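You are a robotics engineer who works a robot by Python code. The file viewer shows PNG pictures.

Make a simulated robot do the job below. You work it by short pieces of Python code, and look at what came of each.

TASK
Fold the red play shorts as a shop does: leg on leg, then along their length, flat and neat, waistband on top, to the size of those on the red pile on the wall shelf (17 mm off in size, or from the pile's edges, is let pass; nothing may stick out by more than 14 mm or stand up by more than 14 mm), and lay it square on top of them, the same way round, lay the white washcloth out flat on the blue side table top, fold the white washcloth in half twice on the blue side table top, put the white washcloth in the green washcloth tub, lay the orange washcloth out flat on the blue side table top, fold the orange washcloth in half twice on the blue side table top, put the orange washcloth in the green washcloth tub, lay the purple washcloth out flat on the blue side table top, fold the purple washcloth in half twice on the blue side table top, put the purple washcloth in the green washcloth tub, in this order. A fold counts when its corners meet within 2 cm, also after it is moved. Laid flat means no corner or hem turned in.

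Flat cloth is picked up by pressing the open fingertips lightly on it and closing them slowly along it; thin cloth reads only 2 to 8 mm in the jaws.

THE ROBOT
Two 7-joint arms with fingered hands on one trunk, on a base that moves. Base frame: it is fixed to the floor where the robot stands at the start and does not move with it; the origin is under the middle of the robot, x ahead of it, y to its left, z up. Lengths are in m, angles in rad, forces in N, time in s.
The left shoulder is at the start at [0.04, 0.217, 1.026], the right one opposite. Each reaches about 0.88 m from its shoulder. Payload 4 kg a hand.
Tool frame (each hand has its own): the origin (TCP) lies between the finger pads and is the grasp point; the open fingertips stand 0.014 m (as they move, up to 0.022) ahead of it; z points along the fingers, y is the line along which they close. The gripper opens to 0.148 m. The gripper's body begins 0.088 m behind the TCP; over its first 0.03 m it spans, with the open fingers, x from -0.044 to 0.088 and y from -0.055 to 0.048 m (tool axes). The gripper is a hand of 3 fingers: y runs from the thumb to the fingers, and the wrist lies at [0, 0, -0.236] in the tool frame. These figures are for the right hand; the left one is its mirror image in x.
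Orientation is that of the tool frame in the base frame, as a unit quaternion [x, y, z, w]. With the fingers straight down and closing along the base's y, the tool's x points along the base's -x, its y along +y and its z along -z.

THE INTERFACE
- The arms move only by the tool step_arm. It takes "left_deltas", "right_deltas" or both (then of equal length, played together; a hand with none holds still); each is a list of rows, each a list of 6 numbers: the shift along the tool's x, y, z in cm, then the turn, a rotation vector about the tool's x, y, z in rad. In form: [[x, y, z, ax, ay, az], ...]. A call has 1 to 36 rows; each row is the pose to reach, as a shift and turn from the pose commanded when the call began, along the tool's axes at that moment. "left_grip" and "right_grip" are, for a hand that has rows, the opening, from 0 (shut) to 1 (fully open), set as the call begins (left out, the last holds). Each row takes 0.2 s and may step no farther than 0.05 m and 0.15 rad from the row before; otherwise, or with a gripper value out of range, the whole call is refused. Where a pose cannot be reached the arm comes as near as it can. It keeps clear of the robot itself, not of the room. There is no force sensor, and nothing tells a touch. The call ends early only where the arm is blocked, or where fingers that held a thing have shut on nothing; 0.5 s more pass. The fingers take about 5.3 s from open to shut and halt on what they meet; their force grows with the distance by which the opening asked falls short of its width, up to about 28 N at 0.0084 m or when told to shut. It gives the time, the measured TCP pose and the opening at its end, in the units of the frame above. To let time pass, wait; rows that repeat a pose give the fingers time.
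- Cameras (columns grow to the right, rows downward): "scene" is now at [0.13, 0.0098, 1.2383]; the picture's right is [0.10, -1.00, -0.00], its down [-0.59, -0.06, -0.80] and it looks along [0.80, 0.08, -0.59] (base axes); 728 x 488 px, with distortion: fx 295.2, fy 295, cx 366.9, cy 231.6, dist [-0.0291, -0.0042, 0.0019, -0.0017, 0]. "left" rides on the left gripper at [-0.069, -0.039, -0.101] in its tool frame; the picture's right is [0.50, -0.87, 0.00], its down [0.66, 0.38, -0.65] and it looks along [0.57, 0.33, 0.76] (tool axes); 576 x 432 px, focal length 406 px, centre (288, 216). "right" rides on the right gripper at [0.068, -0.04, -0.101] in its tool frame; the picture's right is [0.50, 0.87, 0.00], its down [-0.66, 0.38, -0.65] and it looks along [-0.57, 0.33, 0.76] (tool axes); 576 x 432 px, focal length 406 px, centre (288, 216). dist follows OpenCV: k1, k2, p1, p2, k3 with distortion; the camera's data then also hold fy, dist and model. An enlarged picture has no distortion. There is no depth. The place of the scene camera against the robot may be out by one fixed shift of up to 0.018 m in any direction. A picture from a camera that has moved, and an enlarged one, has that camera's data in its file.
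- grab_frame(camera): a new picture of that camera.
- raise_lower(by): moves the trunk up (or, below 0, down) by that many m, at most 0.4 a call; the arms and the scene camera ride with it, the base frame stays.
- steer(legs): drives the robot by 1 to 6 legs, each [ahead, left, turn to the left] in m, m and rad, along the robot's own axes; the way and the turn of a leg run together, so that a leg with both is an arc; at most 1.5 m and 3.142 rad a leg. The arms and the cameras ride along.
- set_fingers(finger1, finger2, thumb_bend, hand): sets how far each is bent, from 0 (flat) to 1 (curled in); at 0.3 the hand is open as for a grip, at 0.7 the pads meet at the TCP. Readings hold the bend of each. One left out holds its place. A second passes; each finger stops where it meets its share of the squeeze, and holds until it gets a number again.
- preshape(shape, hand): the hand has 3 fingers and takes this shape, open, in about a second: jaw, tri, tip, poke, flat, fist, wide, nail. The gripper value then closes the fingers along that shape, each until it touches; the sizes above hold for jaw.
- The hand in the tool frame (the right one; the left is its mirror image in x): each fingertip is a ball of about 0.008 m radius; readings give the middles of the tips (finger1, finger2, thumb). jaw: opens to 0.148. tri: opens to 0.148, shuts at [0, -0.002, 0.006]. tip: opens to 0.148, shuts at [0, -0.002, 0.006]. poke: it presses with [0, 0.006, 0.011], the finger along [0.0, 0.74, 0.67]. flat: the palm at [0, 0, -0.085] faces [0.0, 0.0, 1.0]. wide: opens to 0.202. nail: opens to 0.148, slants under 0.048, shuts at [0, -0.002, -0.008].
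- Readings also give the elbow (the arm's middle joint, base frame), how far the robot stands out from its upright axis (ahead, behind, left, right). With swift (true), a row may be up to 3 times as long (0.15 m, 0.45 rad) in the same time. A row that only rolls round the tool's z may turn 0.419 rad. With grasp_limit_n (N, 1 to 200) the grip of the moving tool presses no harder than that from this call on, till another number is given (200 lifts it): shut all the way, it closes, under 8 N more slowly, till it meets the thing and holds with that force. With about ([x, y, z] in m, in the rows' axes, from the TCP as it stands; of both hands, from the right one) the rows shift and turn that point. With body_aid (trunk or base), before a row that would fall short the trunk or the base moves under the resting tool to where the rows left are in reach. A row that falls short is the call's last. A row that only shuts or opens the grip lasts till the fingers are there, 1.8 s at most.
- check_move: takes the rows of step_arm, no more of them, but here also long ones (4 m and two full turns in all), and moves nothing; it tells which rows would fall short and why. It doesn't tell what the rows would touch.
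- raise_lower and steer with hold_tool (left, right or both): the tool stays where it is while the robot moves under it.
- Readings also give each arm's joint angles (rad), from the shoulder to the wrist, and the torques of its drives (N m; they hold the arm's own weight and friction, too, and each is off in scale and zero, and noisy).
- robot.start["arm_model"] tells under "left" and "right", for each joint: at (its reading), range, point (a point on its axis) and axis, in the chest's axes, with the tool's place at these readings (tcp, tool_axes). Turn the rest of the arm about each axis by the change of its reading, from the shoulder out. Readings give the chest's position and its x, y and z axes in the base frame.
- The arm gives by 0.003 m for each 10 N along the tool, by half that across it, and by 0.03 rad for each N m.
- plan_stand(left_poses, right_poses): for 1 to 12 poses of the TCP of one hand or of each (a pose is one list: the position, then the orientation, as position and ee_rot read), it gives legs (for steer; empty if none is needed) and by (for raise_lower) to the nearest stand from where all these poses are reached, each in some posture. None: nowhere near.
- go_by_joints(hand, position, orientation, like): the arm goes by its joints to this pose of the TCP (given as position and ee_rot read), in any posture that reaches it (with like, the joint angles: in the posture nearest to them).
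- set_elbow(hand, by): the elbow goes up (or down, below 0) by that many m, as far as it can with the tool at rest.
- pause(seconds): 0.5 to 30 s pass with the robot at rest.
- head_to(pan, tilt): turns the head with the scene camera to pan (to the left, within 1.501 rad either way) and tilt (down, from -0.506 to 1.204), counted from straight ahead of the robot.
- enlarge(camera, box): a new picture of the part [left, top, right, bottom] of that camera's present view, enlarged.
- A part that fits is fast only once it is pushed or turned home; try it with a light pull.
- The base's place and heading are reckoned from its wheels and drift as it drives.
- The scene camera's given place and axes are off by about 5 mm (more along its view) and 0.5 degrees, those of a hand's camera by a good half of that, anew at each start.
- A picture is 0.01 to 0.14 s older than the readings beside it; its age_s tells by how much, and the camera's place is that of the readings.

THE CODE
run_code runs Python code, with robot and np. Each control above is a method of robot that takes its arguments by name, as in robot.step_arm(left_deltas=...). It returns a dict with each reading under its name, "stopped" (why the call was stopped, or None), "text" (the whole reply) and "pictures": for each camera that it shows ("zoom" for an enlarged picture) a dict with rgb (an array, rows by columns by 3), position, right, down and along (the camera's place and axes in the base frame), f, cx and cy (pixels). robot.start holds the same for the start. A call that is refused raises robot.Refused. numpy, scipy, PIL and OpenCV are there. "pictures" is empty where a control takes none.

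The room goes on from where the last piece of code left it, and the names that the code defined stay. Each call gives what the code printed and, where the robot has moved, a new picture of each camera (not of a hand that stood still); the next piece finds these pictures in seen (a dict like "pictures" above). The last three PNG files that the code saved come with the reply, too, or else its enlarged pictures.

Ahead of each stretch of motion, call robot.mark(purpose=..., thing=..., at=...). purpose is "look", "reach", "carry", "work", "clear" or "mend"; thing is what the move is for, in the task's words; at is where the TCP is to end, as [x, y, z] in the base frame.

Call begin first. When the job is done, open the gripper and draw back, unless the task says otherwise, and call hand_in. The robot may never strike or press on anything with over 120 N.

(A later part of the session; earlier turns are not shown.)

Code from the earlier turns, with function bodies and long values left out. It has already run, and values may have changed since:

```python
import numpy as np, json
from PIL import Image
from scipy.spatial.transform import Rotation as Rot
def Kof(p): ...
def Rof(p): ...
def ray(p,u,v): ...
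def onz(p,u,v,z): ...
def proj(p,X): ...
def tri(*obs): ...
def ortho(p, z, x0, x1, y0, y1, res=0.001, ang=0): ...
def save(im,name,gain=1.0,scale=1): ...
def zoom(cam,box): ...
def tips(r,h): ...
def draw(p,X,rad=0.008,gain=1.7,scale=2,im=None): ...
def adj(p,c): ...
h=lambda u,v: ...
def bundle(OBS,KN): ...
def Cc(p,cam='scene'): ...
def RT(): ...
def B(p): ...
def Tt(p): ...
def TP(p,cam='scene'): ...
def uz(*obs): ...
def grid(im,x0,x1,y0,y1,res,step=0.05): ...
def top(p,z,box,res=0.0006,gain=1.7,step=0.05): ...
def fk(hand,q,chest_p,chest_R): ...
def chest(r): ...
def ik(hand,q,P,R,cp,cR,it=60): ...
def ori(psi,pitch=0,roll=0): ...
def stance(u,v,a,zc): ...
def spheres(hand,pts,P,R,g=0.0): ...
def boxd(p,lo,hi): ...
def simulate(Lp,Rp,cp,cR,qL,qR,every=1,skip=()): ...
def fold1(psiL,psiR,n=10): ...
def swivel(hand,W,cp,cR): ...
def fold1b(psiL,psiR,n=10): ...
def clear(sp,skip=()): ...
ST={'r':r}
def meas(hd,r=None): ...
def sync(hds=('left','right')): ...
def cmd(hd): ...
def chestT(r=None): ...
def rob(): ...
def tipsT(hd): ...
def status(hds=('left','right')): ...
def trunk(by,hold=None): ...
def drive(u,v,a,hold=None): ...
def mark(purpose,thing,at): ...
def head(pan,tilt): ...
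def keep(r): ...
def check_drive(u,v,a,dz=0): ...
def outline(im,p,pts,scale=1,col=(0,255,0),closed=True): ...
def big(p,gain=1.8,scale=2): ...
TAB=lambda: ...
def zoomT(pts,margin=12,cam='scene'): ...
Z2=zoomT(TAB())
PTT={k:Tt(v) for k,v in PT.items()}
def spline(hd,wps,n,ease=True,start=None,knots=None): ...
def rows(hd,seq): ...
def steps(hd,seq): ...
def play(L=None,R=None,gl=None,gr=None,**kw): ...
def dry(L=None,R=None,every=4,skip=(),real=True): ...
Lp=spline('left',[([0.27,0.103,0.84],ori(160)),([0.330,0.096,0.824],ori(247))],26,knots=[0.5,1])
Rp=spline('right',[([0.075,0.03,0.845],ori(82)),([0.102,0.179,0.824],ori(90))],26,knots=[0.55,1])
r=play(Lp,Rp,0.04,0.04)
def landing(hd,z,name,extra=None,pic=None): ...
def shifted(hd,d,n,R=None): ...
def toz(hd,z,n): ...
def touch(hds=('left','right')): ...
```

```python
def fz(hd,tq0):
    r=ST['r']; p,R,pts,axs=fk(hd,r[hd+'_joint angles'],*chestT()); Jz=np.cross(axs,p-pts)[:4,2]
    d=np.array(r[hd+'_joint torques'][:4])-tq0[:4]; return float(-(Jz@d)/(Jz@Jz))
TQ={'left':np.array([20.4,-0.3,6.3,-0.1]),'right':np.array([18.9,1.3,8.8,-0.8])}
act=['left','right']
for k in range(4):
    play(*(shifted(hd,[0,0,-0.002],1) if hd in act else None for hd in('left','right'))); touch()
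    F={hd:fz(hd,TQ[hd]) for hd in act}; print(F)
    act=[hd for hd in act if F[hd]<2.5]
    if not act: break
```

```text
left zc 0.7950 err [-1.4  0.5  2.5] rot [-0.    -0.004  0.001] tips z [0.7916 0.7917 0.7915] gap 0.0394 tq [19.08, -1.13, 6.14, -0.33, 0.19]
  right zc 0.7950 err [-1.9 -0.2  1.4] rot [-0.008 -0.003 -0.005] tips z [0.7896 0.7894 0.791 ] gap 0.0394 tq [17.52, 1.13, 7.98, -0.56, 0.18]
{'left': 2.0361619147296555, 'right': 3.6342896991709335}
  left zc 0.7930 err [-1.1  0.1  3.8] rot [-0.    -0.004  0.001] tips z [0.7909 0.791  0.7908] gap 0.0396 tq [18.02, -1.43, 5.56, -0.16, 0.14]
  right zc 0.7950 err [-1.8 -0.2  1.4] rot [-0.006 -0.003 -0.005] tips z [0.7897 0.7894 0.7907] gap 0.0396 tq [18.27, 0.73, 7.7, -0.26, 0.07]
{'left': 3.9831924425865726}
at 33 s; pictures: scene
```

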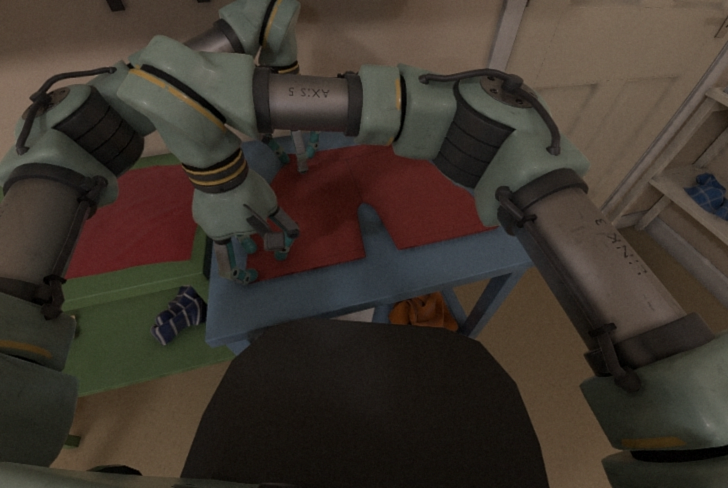

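```python
def lin(hd,d,n,hold=0):
    P,R=cmd(hd); s=[(P+np.array(d,float)*(i+1)/n,R) for i in range(n)]; return s+[s[-1]]*hold
r=play(lin('left',[-0.003,-0.008,0],7,3),lin('right',[0,-0.016,-0.0012],7,3),0,0)
touch(); status(); print(r['left_fingertips'],r['right_fingertips'])
def look2(names=('a.png','b.png'),gain=2.4):
    for hd,n in zip(('left','right'),names):
        p=robot.grab_frame(camera=hd)['pictures'][hd]; Image.fromarray(big(p,gain)).save(n)
save(np.concatenate([big(robot.grab_frame(camera=hd)['pictures'][hd],2.4,1.5) for hd in('left','right')],1),'a.png')
```

```text
left zc 0.7930 err [-2.2 -0.1  3.8] rot [-0.    -0.002  0.001] tips z [0.7908 0.7923 0.791 ] gap 0.002 tq [18.0, -0.85, 5.09, -0.28, -0.18]
  right zc 0.7938 err [-1.3 -0.6  3.4] rot [-0.006 -0.005 -0.005] tips z [0.7905 0.7912 0.7914] gap 0.0 tq [16.35, 1.14, 6.95, 0.22, 0.55]
left tcp [0.3248 0.0879 0.7968] err mm [-2.2 -0.1  3.8] rot 0.002 gap 0.002 bend [0.69, 0.69, 0.7] 
   q [1.635, 0.419, -1.374, 1.227, -2.409, 2.257, 1.503] elb [0.181 0.324 0.973] (0.077, 'top', 15)
right tcp [0.1007 0.1624 0.7972] err mm [-1.3 -0.6  3.4] rot 0.009 gap 0.0 bend [0.69, 0.69, 0.7] 
   q [1.696, -0.201, -1.407, 1.58, -2.185, 2.119, 2.307] elb [ 0.035 -0.105  0.994] (0.077, 'top', 15)
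arms 0.050 t 35.6 chest z 0.9441 robot [-0.2919  0.1276 -0.335 ] stopped None
[[-0.0092, 0.0055, 0.006], [0.0093, 0.0074, 0.0045], [0.0002, -0.0067, 0.0058]] [[0.0077, 0.0068, 0.0066], [-0.0072, 0.0062, 0.006], [0.0008, -0.0055, 0.0058]]
at 36 s; pictures: scene, right, left, a.png
```

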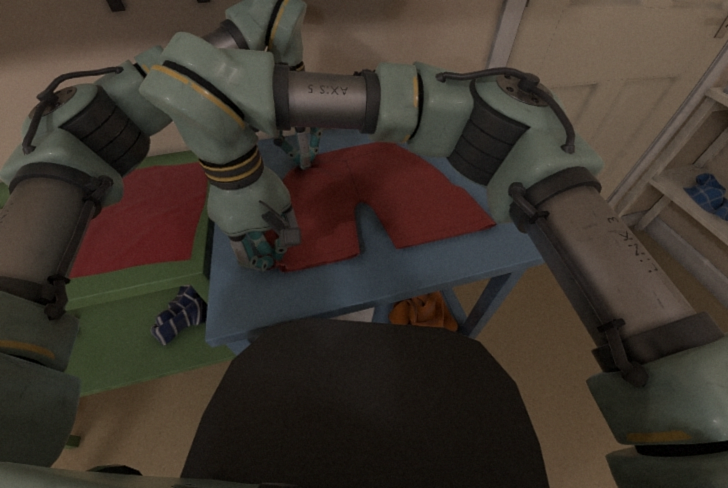

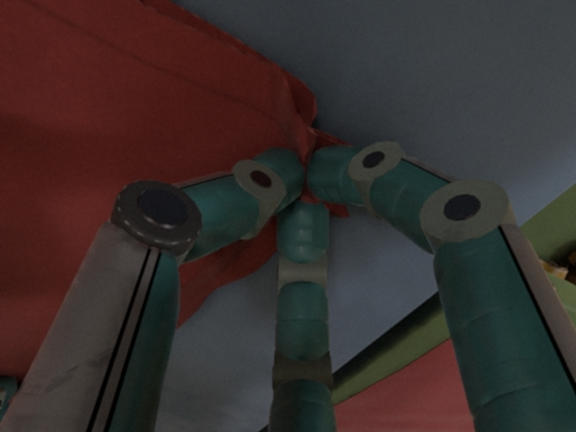

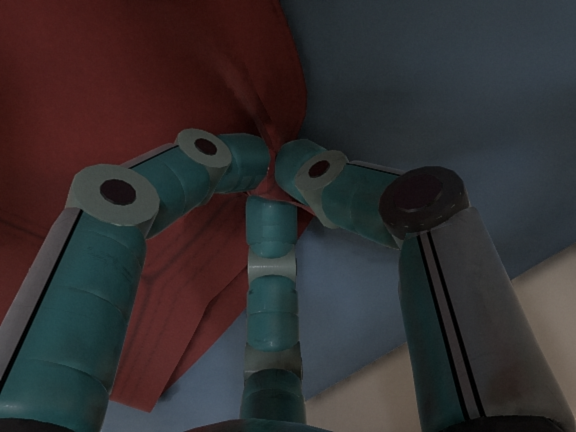

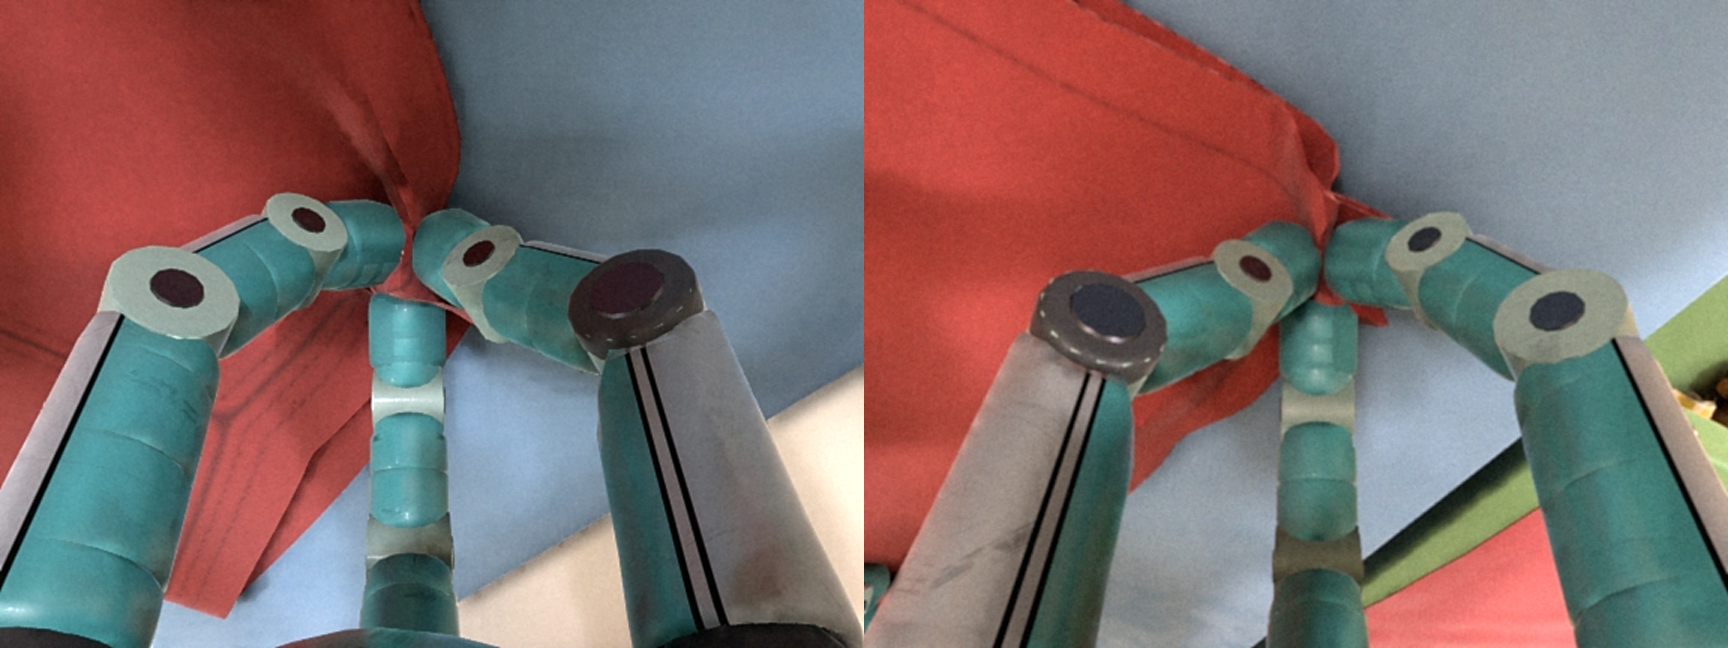

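```python
def tipP(F,R,d=0.012): return (np.array(F,float)-d*R[:,2],R)
def arc1(s):
    th=np.pi*s; up=np.sin(th)
    Rr_=ori(90,22*min(1,s*3)*(1-0.6*max(0,2*s-1)),42*s); Rl_=ori(247,30*min(1,s*2.5),8*s)
    vR=(0.163-0.011*min(1,2*s))*np.cos(th); vL=(0.088-0.008*min(1,2*s))*np.cos(th)
    return tipP([0.327,vL,0.784+0.012*s+0.066*up],Rl_),tipP([0.102,vR,0.784+0.012*s+0.138*up],Rr_)
ss=np.r_[0.015,np.linspace(0.045,1,26)]
Lp=[arc1(s)[0] for s in ss];Rp=[arc1(s)[1] for s in ss]
dry(Lp,Rp,every=3)
```

```text
left rows 27 max step (np.float64(0.0099), 0.05)
right rows 27 max step (np.float64(0.019), 0.052)
0  | l e0.000 q4 1.21 q6 2.25 q7 1.50 elb [0.18 0.32 0.97] (0.075, 'wall', 12) | r e0.000 q4 1.58 q6 2.11 q7 2.30 elb [ 0.04 -0.11  0.99] (0.083, 'top', 15) | arms 0.050 (7, 12)
3  | l e0.000 q4 1.34 q6 2.24 q7 1.60 elb [0.18 0.32 0.99] (0.058, 'shelf', 12) | r e0.000 q4 1.73 q6 2.10 q7 2.37 elb [ 0.03 -0.14  1.01] (0.127, 'top', 15) | arms 0.067 (7, 15)
6  | l e0.000 q4 1.44 q6 2.23 q7 1.70 elb [0.18 0.31 1.  ] (0.046, 'shelf', 12) | r e0.000 q4 1.89 q6 2.08 q7 2.43 elb [ 0.01 -0.19  1.03] (0.149, 'shelf', 12) | arms 0.078 (7, 15)
9  | l e0.000 q4 1.50 q6 2.22 q7 1.80 elb [0.18 0.3  1.01] (0.045, 'shelf', 12) | r e0.000 q4 2.03 q6 2.06 q7 2.45 elb [-0.01 -0.25  1.03] (0.17, 'shelf', 12) | arms 0.064 (12, 15)
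12  | l e0.000 q4 1.46 q6 2.22 q7 1.82 elb [0.17 0.27 1.02] (0.048, 'shelf', 12) | r e0.000 q4 2.05 q6 2.03 q7 2.35 elb [-0.04 -0.3   1.01] (0.169, 'shelf', 12) | arms 0.047 (12, 15)
15  | l e0.000 q4 1.34 q6 2.21 q7 1.80 elb [0.16 0.23 1.02] (0.048, 'shelf', 12) | r e0.000 q4 2.03 q6 2.00 q7 2.21 elb [-0.07 -0.35  0.98] (0.162, 'shelf', 12) | arms 0.050 (12, 15)
18  | l e0.000 q4 1.24 q6 2.19 q7 1.79 elb [0.16 0.2  1.01] (0.057, 'shelf', 12) | r e0.000 q4 1.97 q6 1.95 q7 2.04 elb [-0.11 -0.38  0.95] (0.154, 'shelf', 12) | arms 0.060 (12, 15)
21  | l e0.000 q4 1.14 q6 2.16 q7 1.78 elb [0.15 0.18 1.  ] (0.072, 'shelf', 12) | r e0.000 q4 1.90 q6 1.91 q7 1.88 elb [-0.14 -0.4   0.91] (0.128, 'top', 18) | arms 0.076 (12, 15)
24  | l e0.000 q4 1.09 q6 2.13 q7 1.79 elb [0.14 0.17 0.99] (0.086, 'top', 15) | r e0.000 q4 1.83 q6 1.85 q7 1.74 elb [-0.16 -0.41  0.88] (0.08, 'top', 18) | arms 0.094 (12, 15)
26  | l e0.000 q4 1.08 q6 2.12 q7 1.80 elb [0.14 0.16 0.98] (0.071, 'top', 15) | r e0.000 q4 1.79 q6 1.81 q7 1.66 elb [-0.17 -0.41  0.86] (0.045, 'top', 18) | arms 0.106 (12, 15)
every row is in reach
left fingertips at the last pose, as now bent (base frame): [[0.675, -0.086, 0.797], [0.685, -0.099, 0.804], [0.687, -0.082, 0.805]]
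right fingertips at the last pose, as now bent (base frame): [[0.443, -0.106, 0.805], [0.458, -0.111, 0.807], [0.449, -0.118, 0.798]]
at 36 s; pictures: scene
```

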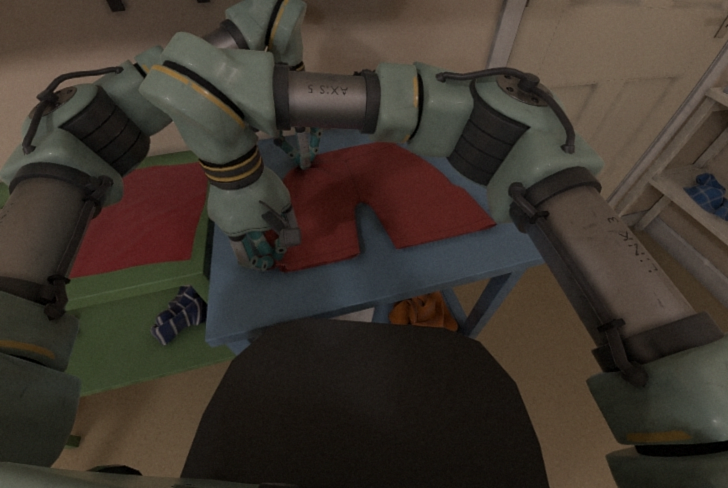

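```python
mark('work','red play shorts',Rp[-1][0])
r=play(Lp[:15],Rp[:15]); status()
def view(name='a.png',pts=None,gain=1.8,scale=2):
    z=zoomT(pts if pts is not None else TAB()); Image.fromarray(big(z,gain,scale)).save(name); return TP(z)
V=view(pts=TAB()+[[0.1,0,0.95]])
```

```text
left tcp [ 0.3175 -0.0135  0.8681] err mm [-3.5 -2.3  1.8] rot 0.006 gap 0.002 bend [0.69, 0.69, 0.7] 
   q [1.876, 0.208, -1.634, 1.415, -2.487, 2.04, 1.967] elb [0.159 0.25  1.053] (0.045, 'shelf', 12)
right tcp [ 0.0964 -0.0257  0.9386] err mm [-1.3 -1.5  0.9] rot 0.005 gap 0.0 bend [0.69, 0.69, 0.7] 
   q [1.663, 0.478, -0.953, 2.068, -2.103, 2.004, 2.285] elb [-0.061 -0.335  0.993] (0.171, 'shelf', 15)
arms 0.046 t 39.2 chest z 0.9447 robot [-0.2919  0.1276 -0.335 ] stopped None
at 40 s; pictures: scene, right, left, a.png
```

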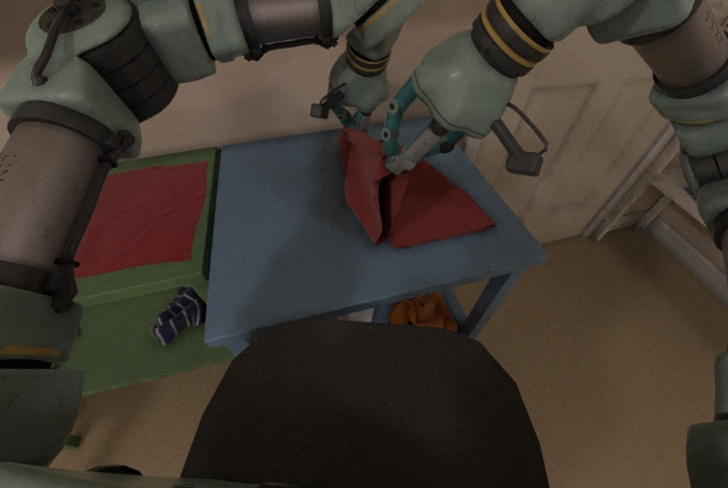

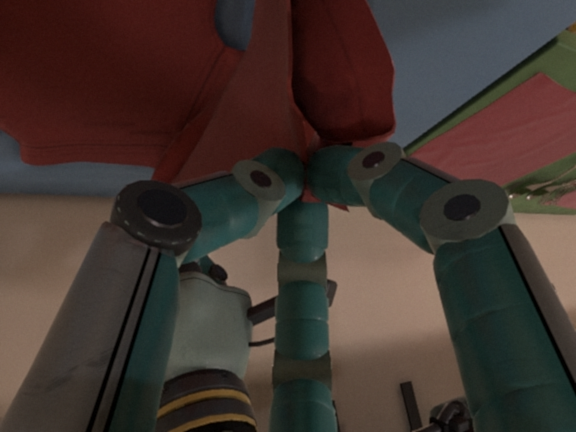

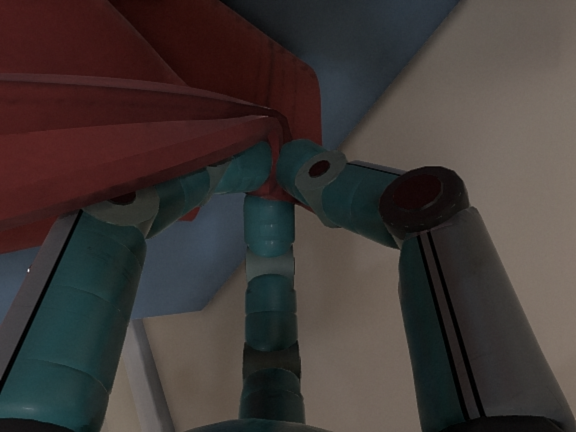

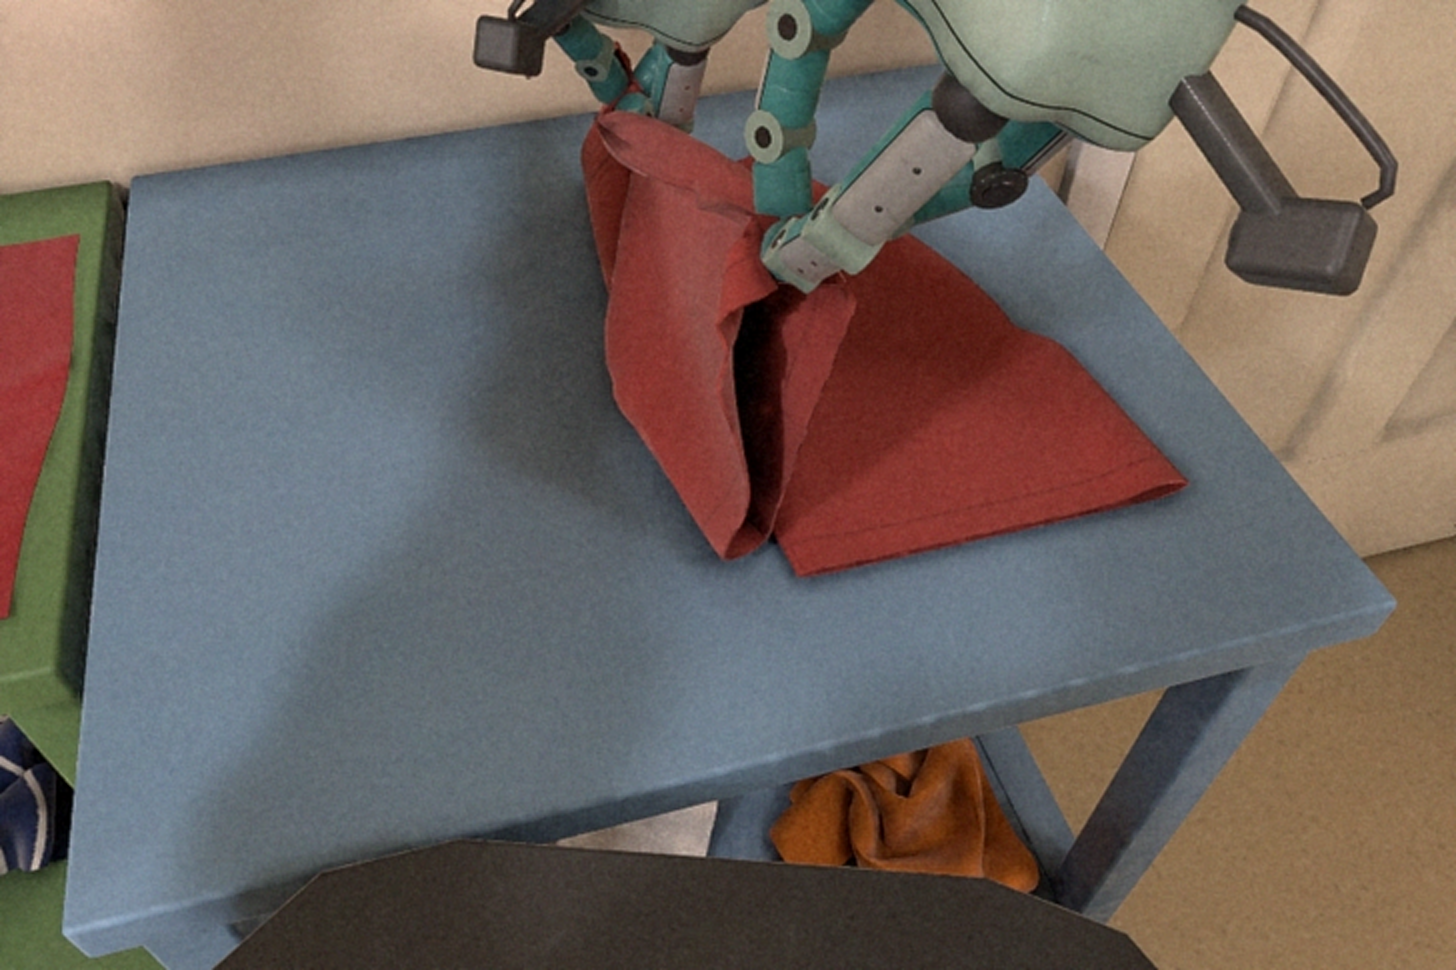

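```python
r=play(Lp[15:25],Rp[15:25]); status()
V=view()
Image.fromarray(top(V,0.792,(0.0,0.42,-0.26,0.1),0.0005)).save('b.png')
```

```text
left tcp [ 0.3181 -0.0817  0.8231] err mm [-2.9 -2.6  2. ] rot 0.005 gap 0.002 bend [0.69, 0.69, 0.7] 
   q [1.803, -0.021, -1.696, 1.131, -2.492, 1.974, 1.957] elb [0.139 0.168 1.026] (0.088, 'top', 15)
right tcp [ 0.098  -0.1568  0.8387] err mm [-1.7 -1.7  1.6] rot 0.006 gap 0.0 bend [0.69, 0.69, 0.7] 
   q [1.257, 0.82, -0.836, 1.864, -1.833, 1.848, 1.759] elb [-0.166 -0.411  0.882] (0.082, 'top', 18)
arms 0.093 t 42.4 chest z 0.9449 robot [-0.2919  0.1276 -0.335 ] stopped None
at 42 s; pictures: scene, right, left, a.png, b.png
```

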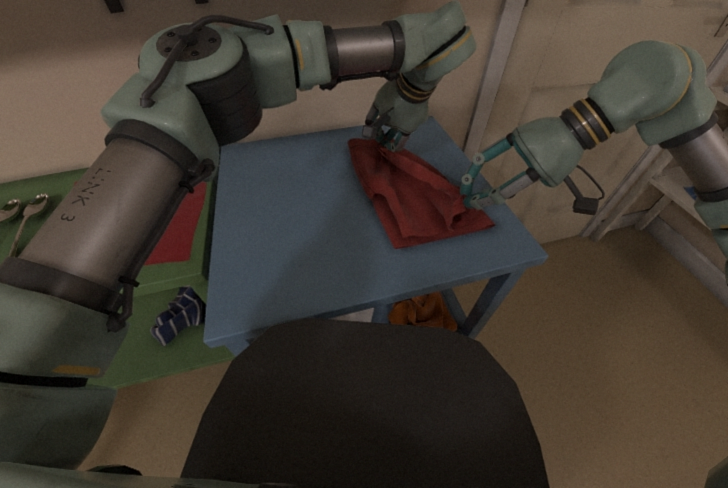

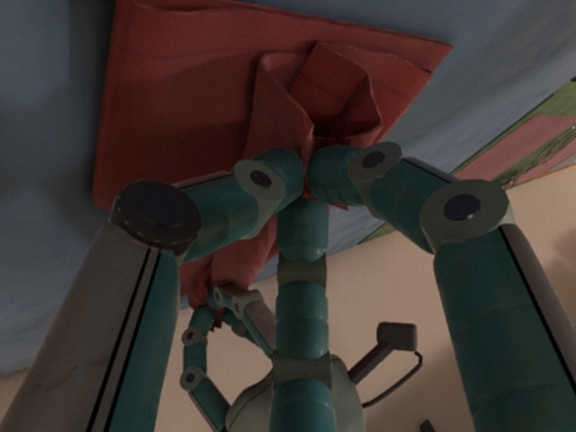

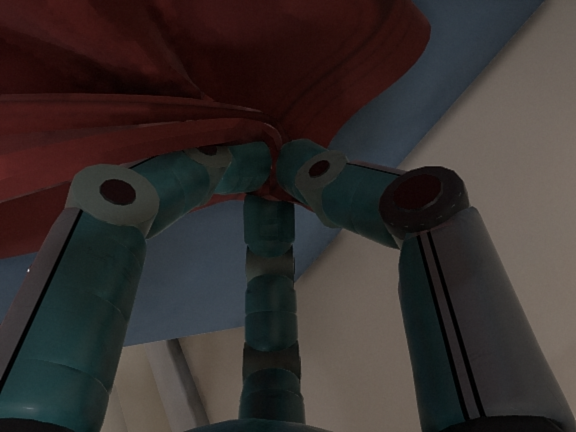

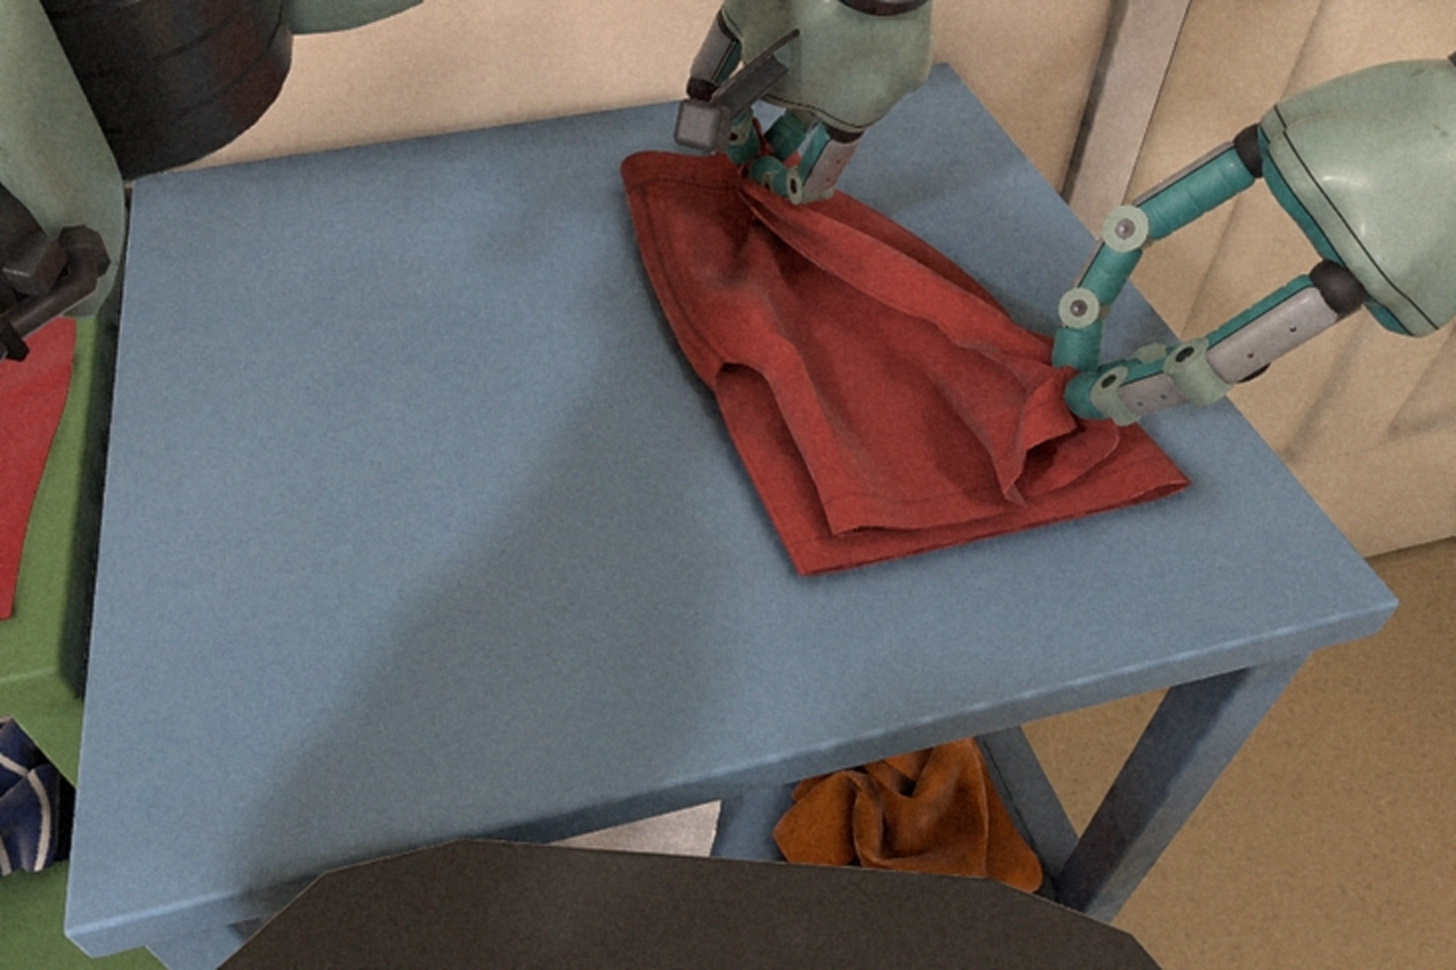

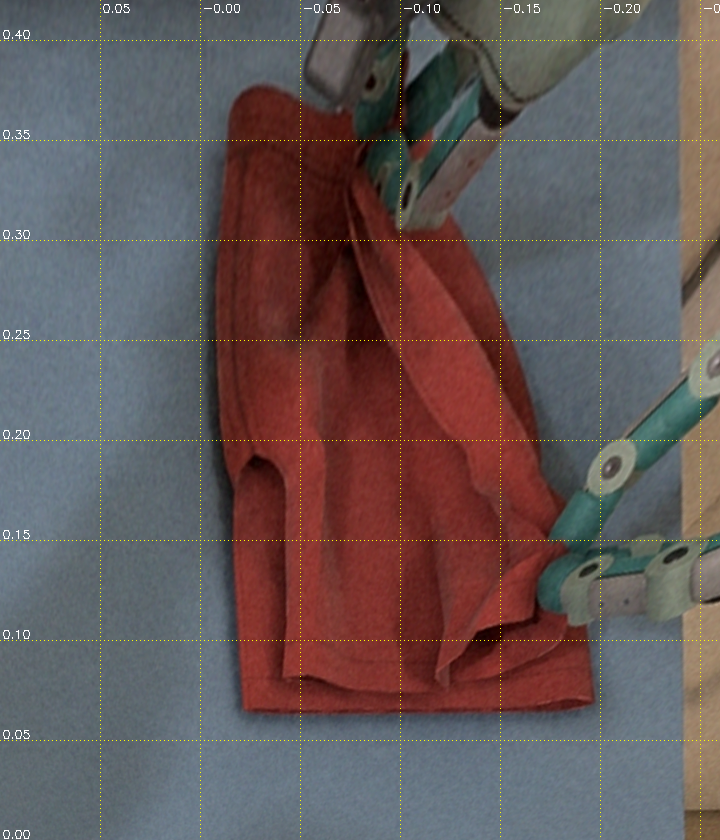

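```python
Rr_=ori(90,6,55); Rl_=ori(247,30,18)
Lp=spline('left',[tipP([0.326,-0.083,0.802],Rl_)],5); Rp=spline('right',[tipP([0.095,-0.156,0.803],Rr_)],5)
dry(Lp,Rp,every=9)
r=play(Lp,Rp); status()
mark('clear','red play shorts',[0.09,-0.23,0.86])
PL,PR=cmd('left')[0],cmd('right')[0]
Lp=spline('left',[(PL+[0,-0.008,0.006],Rl_),(PL+[-0.005,-0.035,0.022],ori(247,33,14)),(PL+[-0.03,-0.03,0.06],ori(247,35,0))],13,knots=[0.35,0.7,1])
Rp=spline('right',[(PR+[0,-0.01,0.009],Rr_),(PR+[0,-0.045,0.022],Rr_),(PR+[-0.01,-0.085,0.06],ori(90,6,45))],13,knots=[0.35,0.7,1])
dry(Lp,Rp,every=4)
```

```text
left rows 5 max step (np.float64(0.0031), 0.049)
right rows 5 max step (np.float64(0.008), 0.079)
0  | l e0.000 q4 1.08 q6 1.97 q7 1.92 elb [0.14 0.16 1.02] (0.084, 'top', 15) | r e0.000 q4 1.82 q6 1.84 q7 1.73 elb [-0.17 -0.41  0.88] (0.075, 'top', 18) | arms 0.095 (12, 15)
4  | l e0.000 q4 0.85 q6 2.03 q7 1.74 elb [0.11 0.11 1.02] (0.072, 'top', 15) | r e0.000 q4 1.68 q6 1.81 q7 1.53 elb [-0.18 -0.41  0.84] (0.033, 'top', 18) | arms 0.104 (12, 15)
every row is in reach
left fingertips at the last pose, as now bent (base frame): [[0.673, -0.088, 0.803], [0.682, -0.102, 0.808], [0.685, -0.086, 0.812]]
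right fingertips at the last pose, as now bent (base frame): [[0.435, -0.11, 0.813], [0.45, -0.116, 0.813], [0.441, -0.12, 0.803]]
left tcp [ 0.3162 -0.0896  0.814 ] err mm [-3.8 -3.4  2.1] rot 0.004 gap 0.0022 bend [0.69, 0.69, 0.7] 
   q [1.812, -0.185, -1.829, 0.887, -2.463, 2.046, 1.763] elb [0.11  0.115 1.023] (0.075, 'top', 15)
right tcp [ 0.0926 -0.1679  0.8119] err mm [-1.2 -2.1  2.1] rot 0.007 gap 0.0 bend [0.69, 0.69, 0.7] 
   q [1.066, 0.838, -0.754, 1.703, -1.611, 1.803, 1.546] elb [-0.188 -0.411  0.838] (0.036, 'top', 18)
arms 0.103 t 43.7 chest z 0.9449 robot [-0.2918  0.1276 -0.335 ] stopped None
left rows 13 max step (np.float64(0.015), 0.075)
right rows 13 max step (np.float64(0.0179), 0.053)
0  | l e0.000 q4 0.86 q6 2.03 q7 1.75 elb [0.11 0.11 1.02] (0.073, 'top', 15) | r e0.000 q4 1.68 q6 1.81 q7 1.53 elb [-0.18 -0.41  0.84] (0.034, 'top', 18) | arms 0.103 (12, 15)
4  | l e0.000 q4 0.79 q6 2.02 q7 1.71 elb [0.1  0.1  1.02] (0.079, 'top', 15) | r e0.000 q4 1.65 q6 1.84 q7 1.50 elb [-0.18 -0.41  0.84] (0.046, 'top', 18) | arms 0.103 (12, 15)
8  | l e0.000 q4 0.82 q6 1.98 q7 1.81 elb [0.1  0.1  1.02] (0.092, 'shelf', 12) | r e0.000 q4 1.54 q6 1.95 q7 1.38 elb [-0.19 -0.42  0.86] (0.078, 'top', 15) | arms 0.111 (12, 15)
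12  | l e0.000 q4 1.21 q6 1.96 q7 2.10 elb [0.13 0.16 1.05] (0.074, 'shelf', 12) | r e0.000 q4 1.50 q6 2.11 q7 1.30 elb [-0.19 -0.43  0.91] (0.133, 'top', 15) | arms 0.146 (15, 17)
every row is in reach
left fingertips at the last pose, as now bent (base frame): [[0.637, -0.115, 0.862], [0.646, -0.126, 0.871], [0.649, -0.11, 0.87]]
right fingertips at the last pose, as now bent (base frame): [[0.407, -0.191, 0.871], [0.422, -0.196, 0.872], [0.413, -0.202, 0.863]]
at 44 s; pictures: scene, right, left
```

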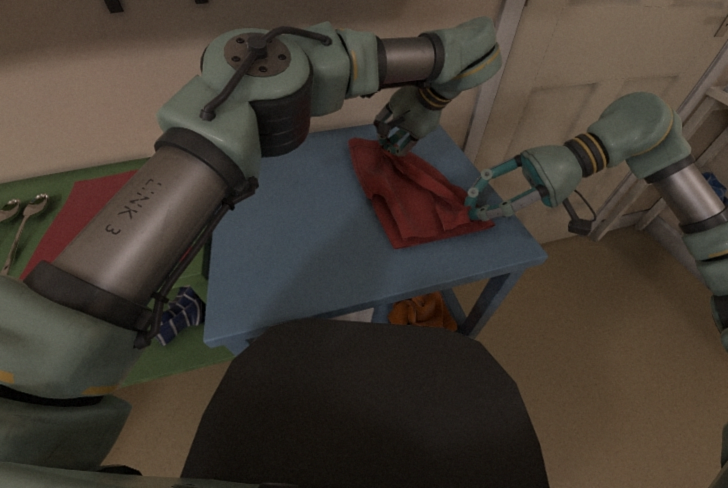

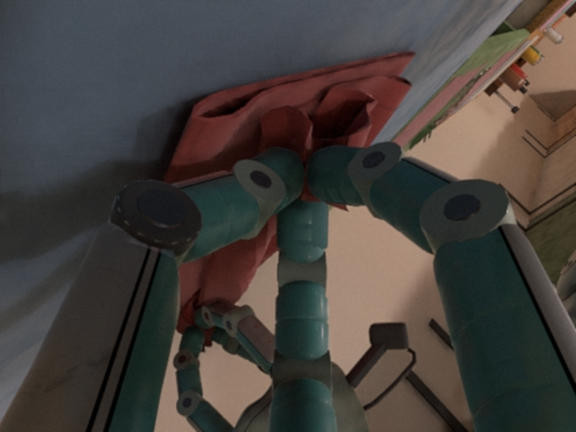

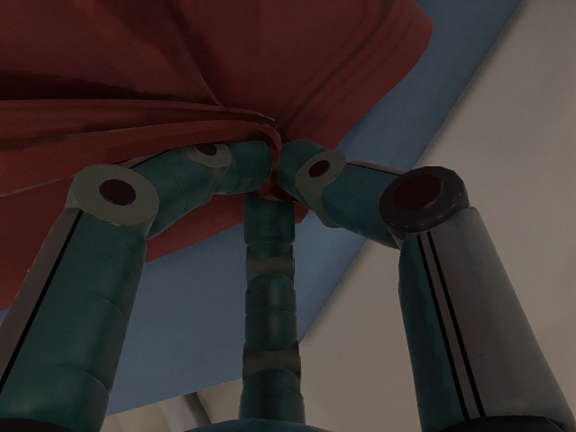

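```python
r=play([cmd('left')]*2+Lp,[cmd('right')]*2+Rp,0.04,0.04); status()
V=view()
Image.fromarray(top(V,0.792,(0.0,0.42,-0.26,0.1),0.0005)).save('b.png')
```

```text
left tcp [ 0.2886 -0.1162  0.8729] err mm [-1.4  0.1  1. ] rot 0.005 gap 0.0396 bend [0.59, 0.59, 0.59] 
   q [1.901, -0.04, -1.682, 1.239, -2.459, 1.922, 2.147] elb [0.127 0.164 1.061] (0.075, 'shelf', 12)
right tcp [ 0.0825 -0.2504  0.8709] err mm [-1.2  0.4  1.1] rot 0.002 gap 0.0405 bend [0.59, 0.59, 0.59] 
   q [1.356, 0.925, -0.895, 1.529, -1.717, 2.101, 1.316] elb [-0.195 -0.429  0.913] (0.134, 'top', 15)
arms 0.145 t 49.1 chest z 0.9451 robot [-0.2919  0.1276 -0.335 ] stopped None
at 49 s; pictures: scene, right, left, a.png, b.png
```

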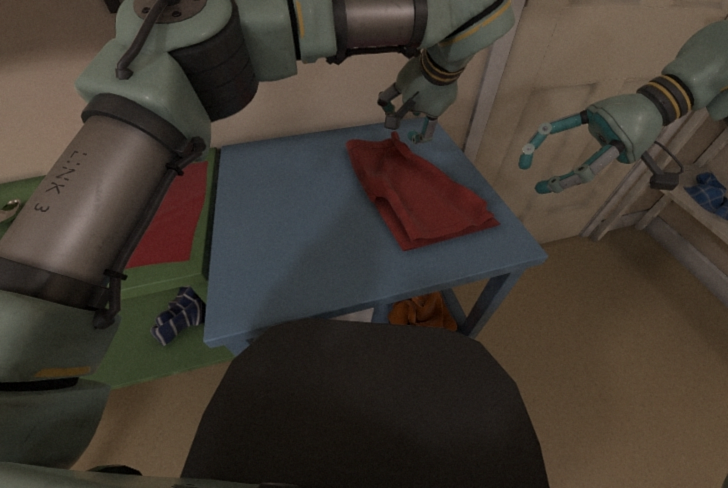

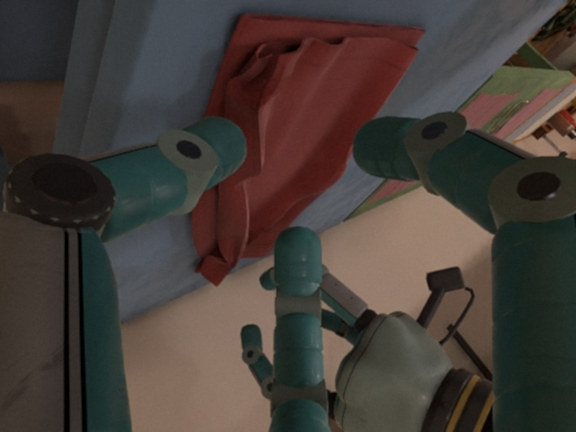

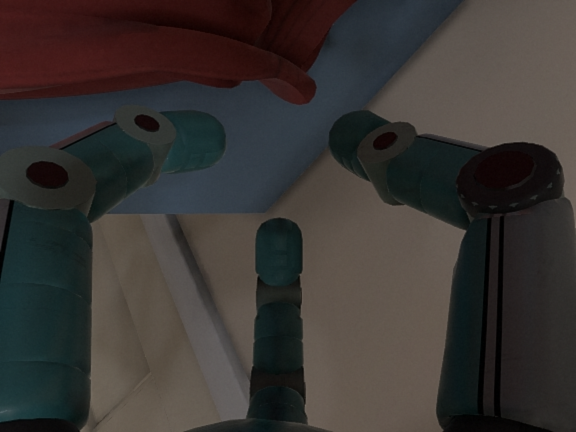

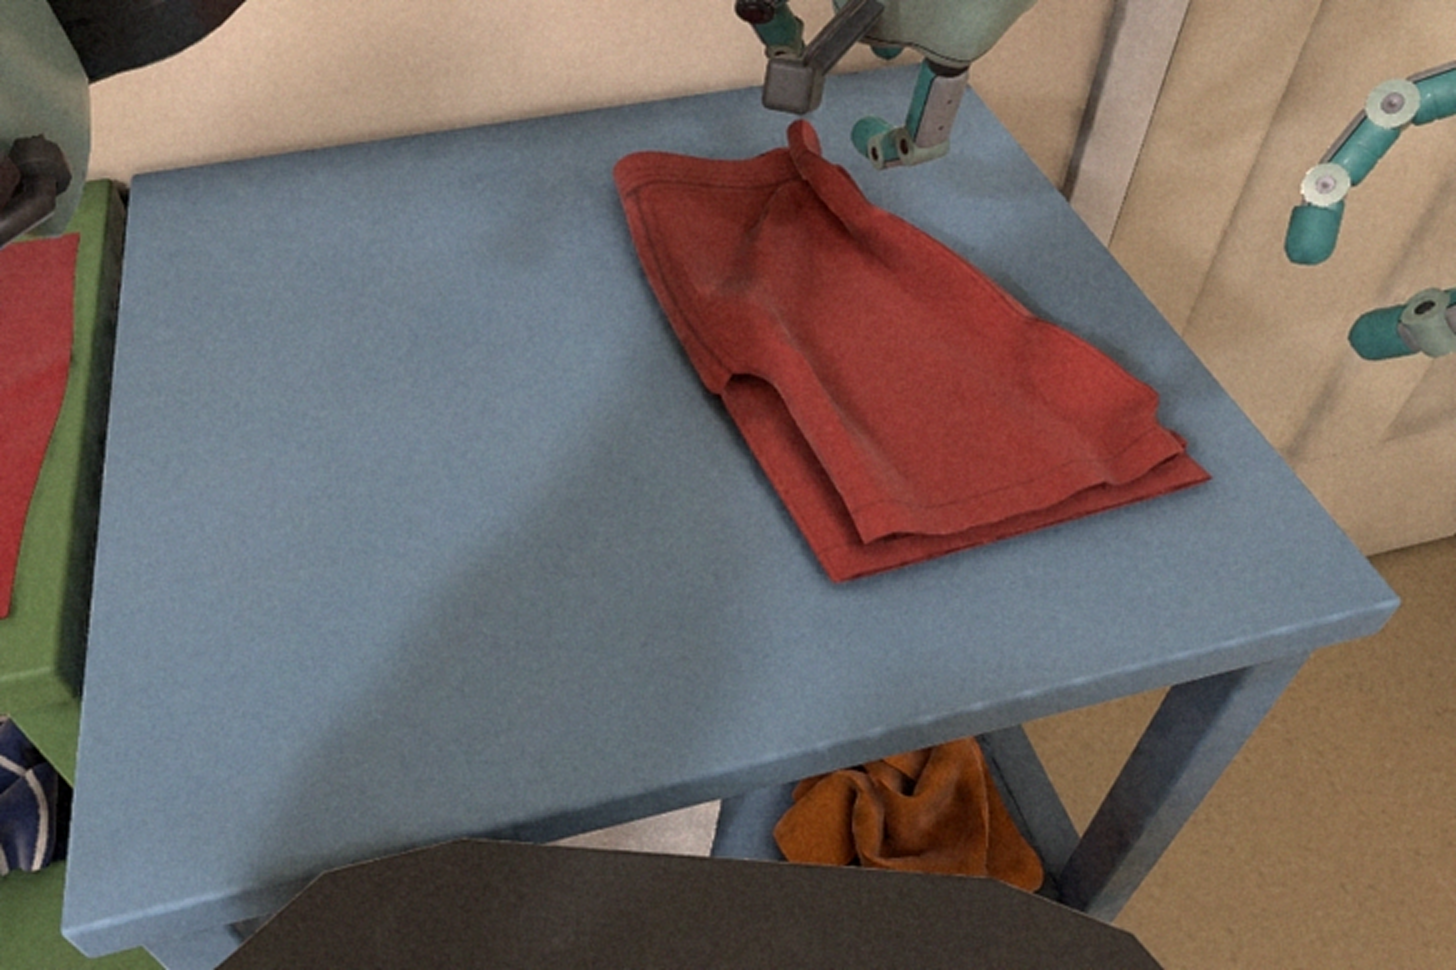

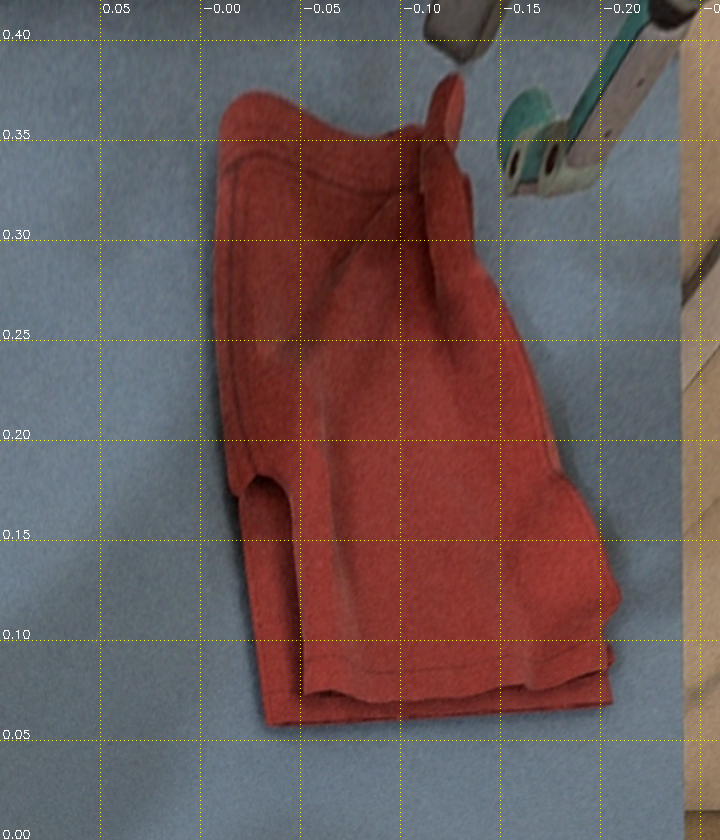

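```python
A=view('a.png',[[0.40,0.02,0.78],[0.40,-0.17,0.83],[0.25,-0.17,0.78],[0.25,0.02,0.78]],gain=2.0)
Bv=view('b.png',[[0.2,0.0,0.78],[0.2,-0.22,0.80],[0.04,-0.22,0.78],[0.04,0.0,0.78]],gain=2.0)
zr=zoom('right',[130,0,470,300]); Image.fromarray(big(zr,2.2,2)).save('c.png'); zr=TP(zr,'right')
Lq=TP(seen['left'],'left'); Rq=TP(seen['right'],'right')
print(tri((V,*h(803,121)),(Lq,312,97),(Rq,217,286)))
```

```text
(array([ 0.349 , -0.1136,  0.8142]), [0.0031, 0.0029, 0.0008])
at 49 s; pictures: a.png, b.png, c.png
```

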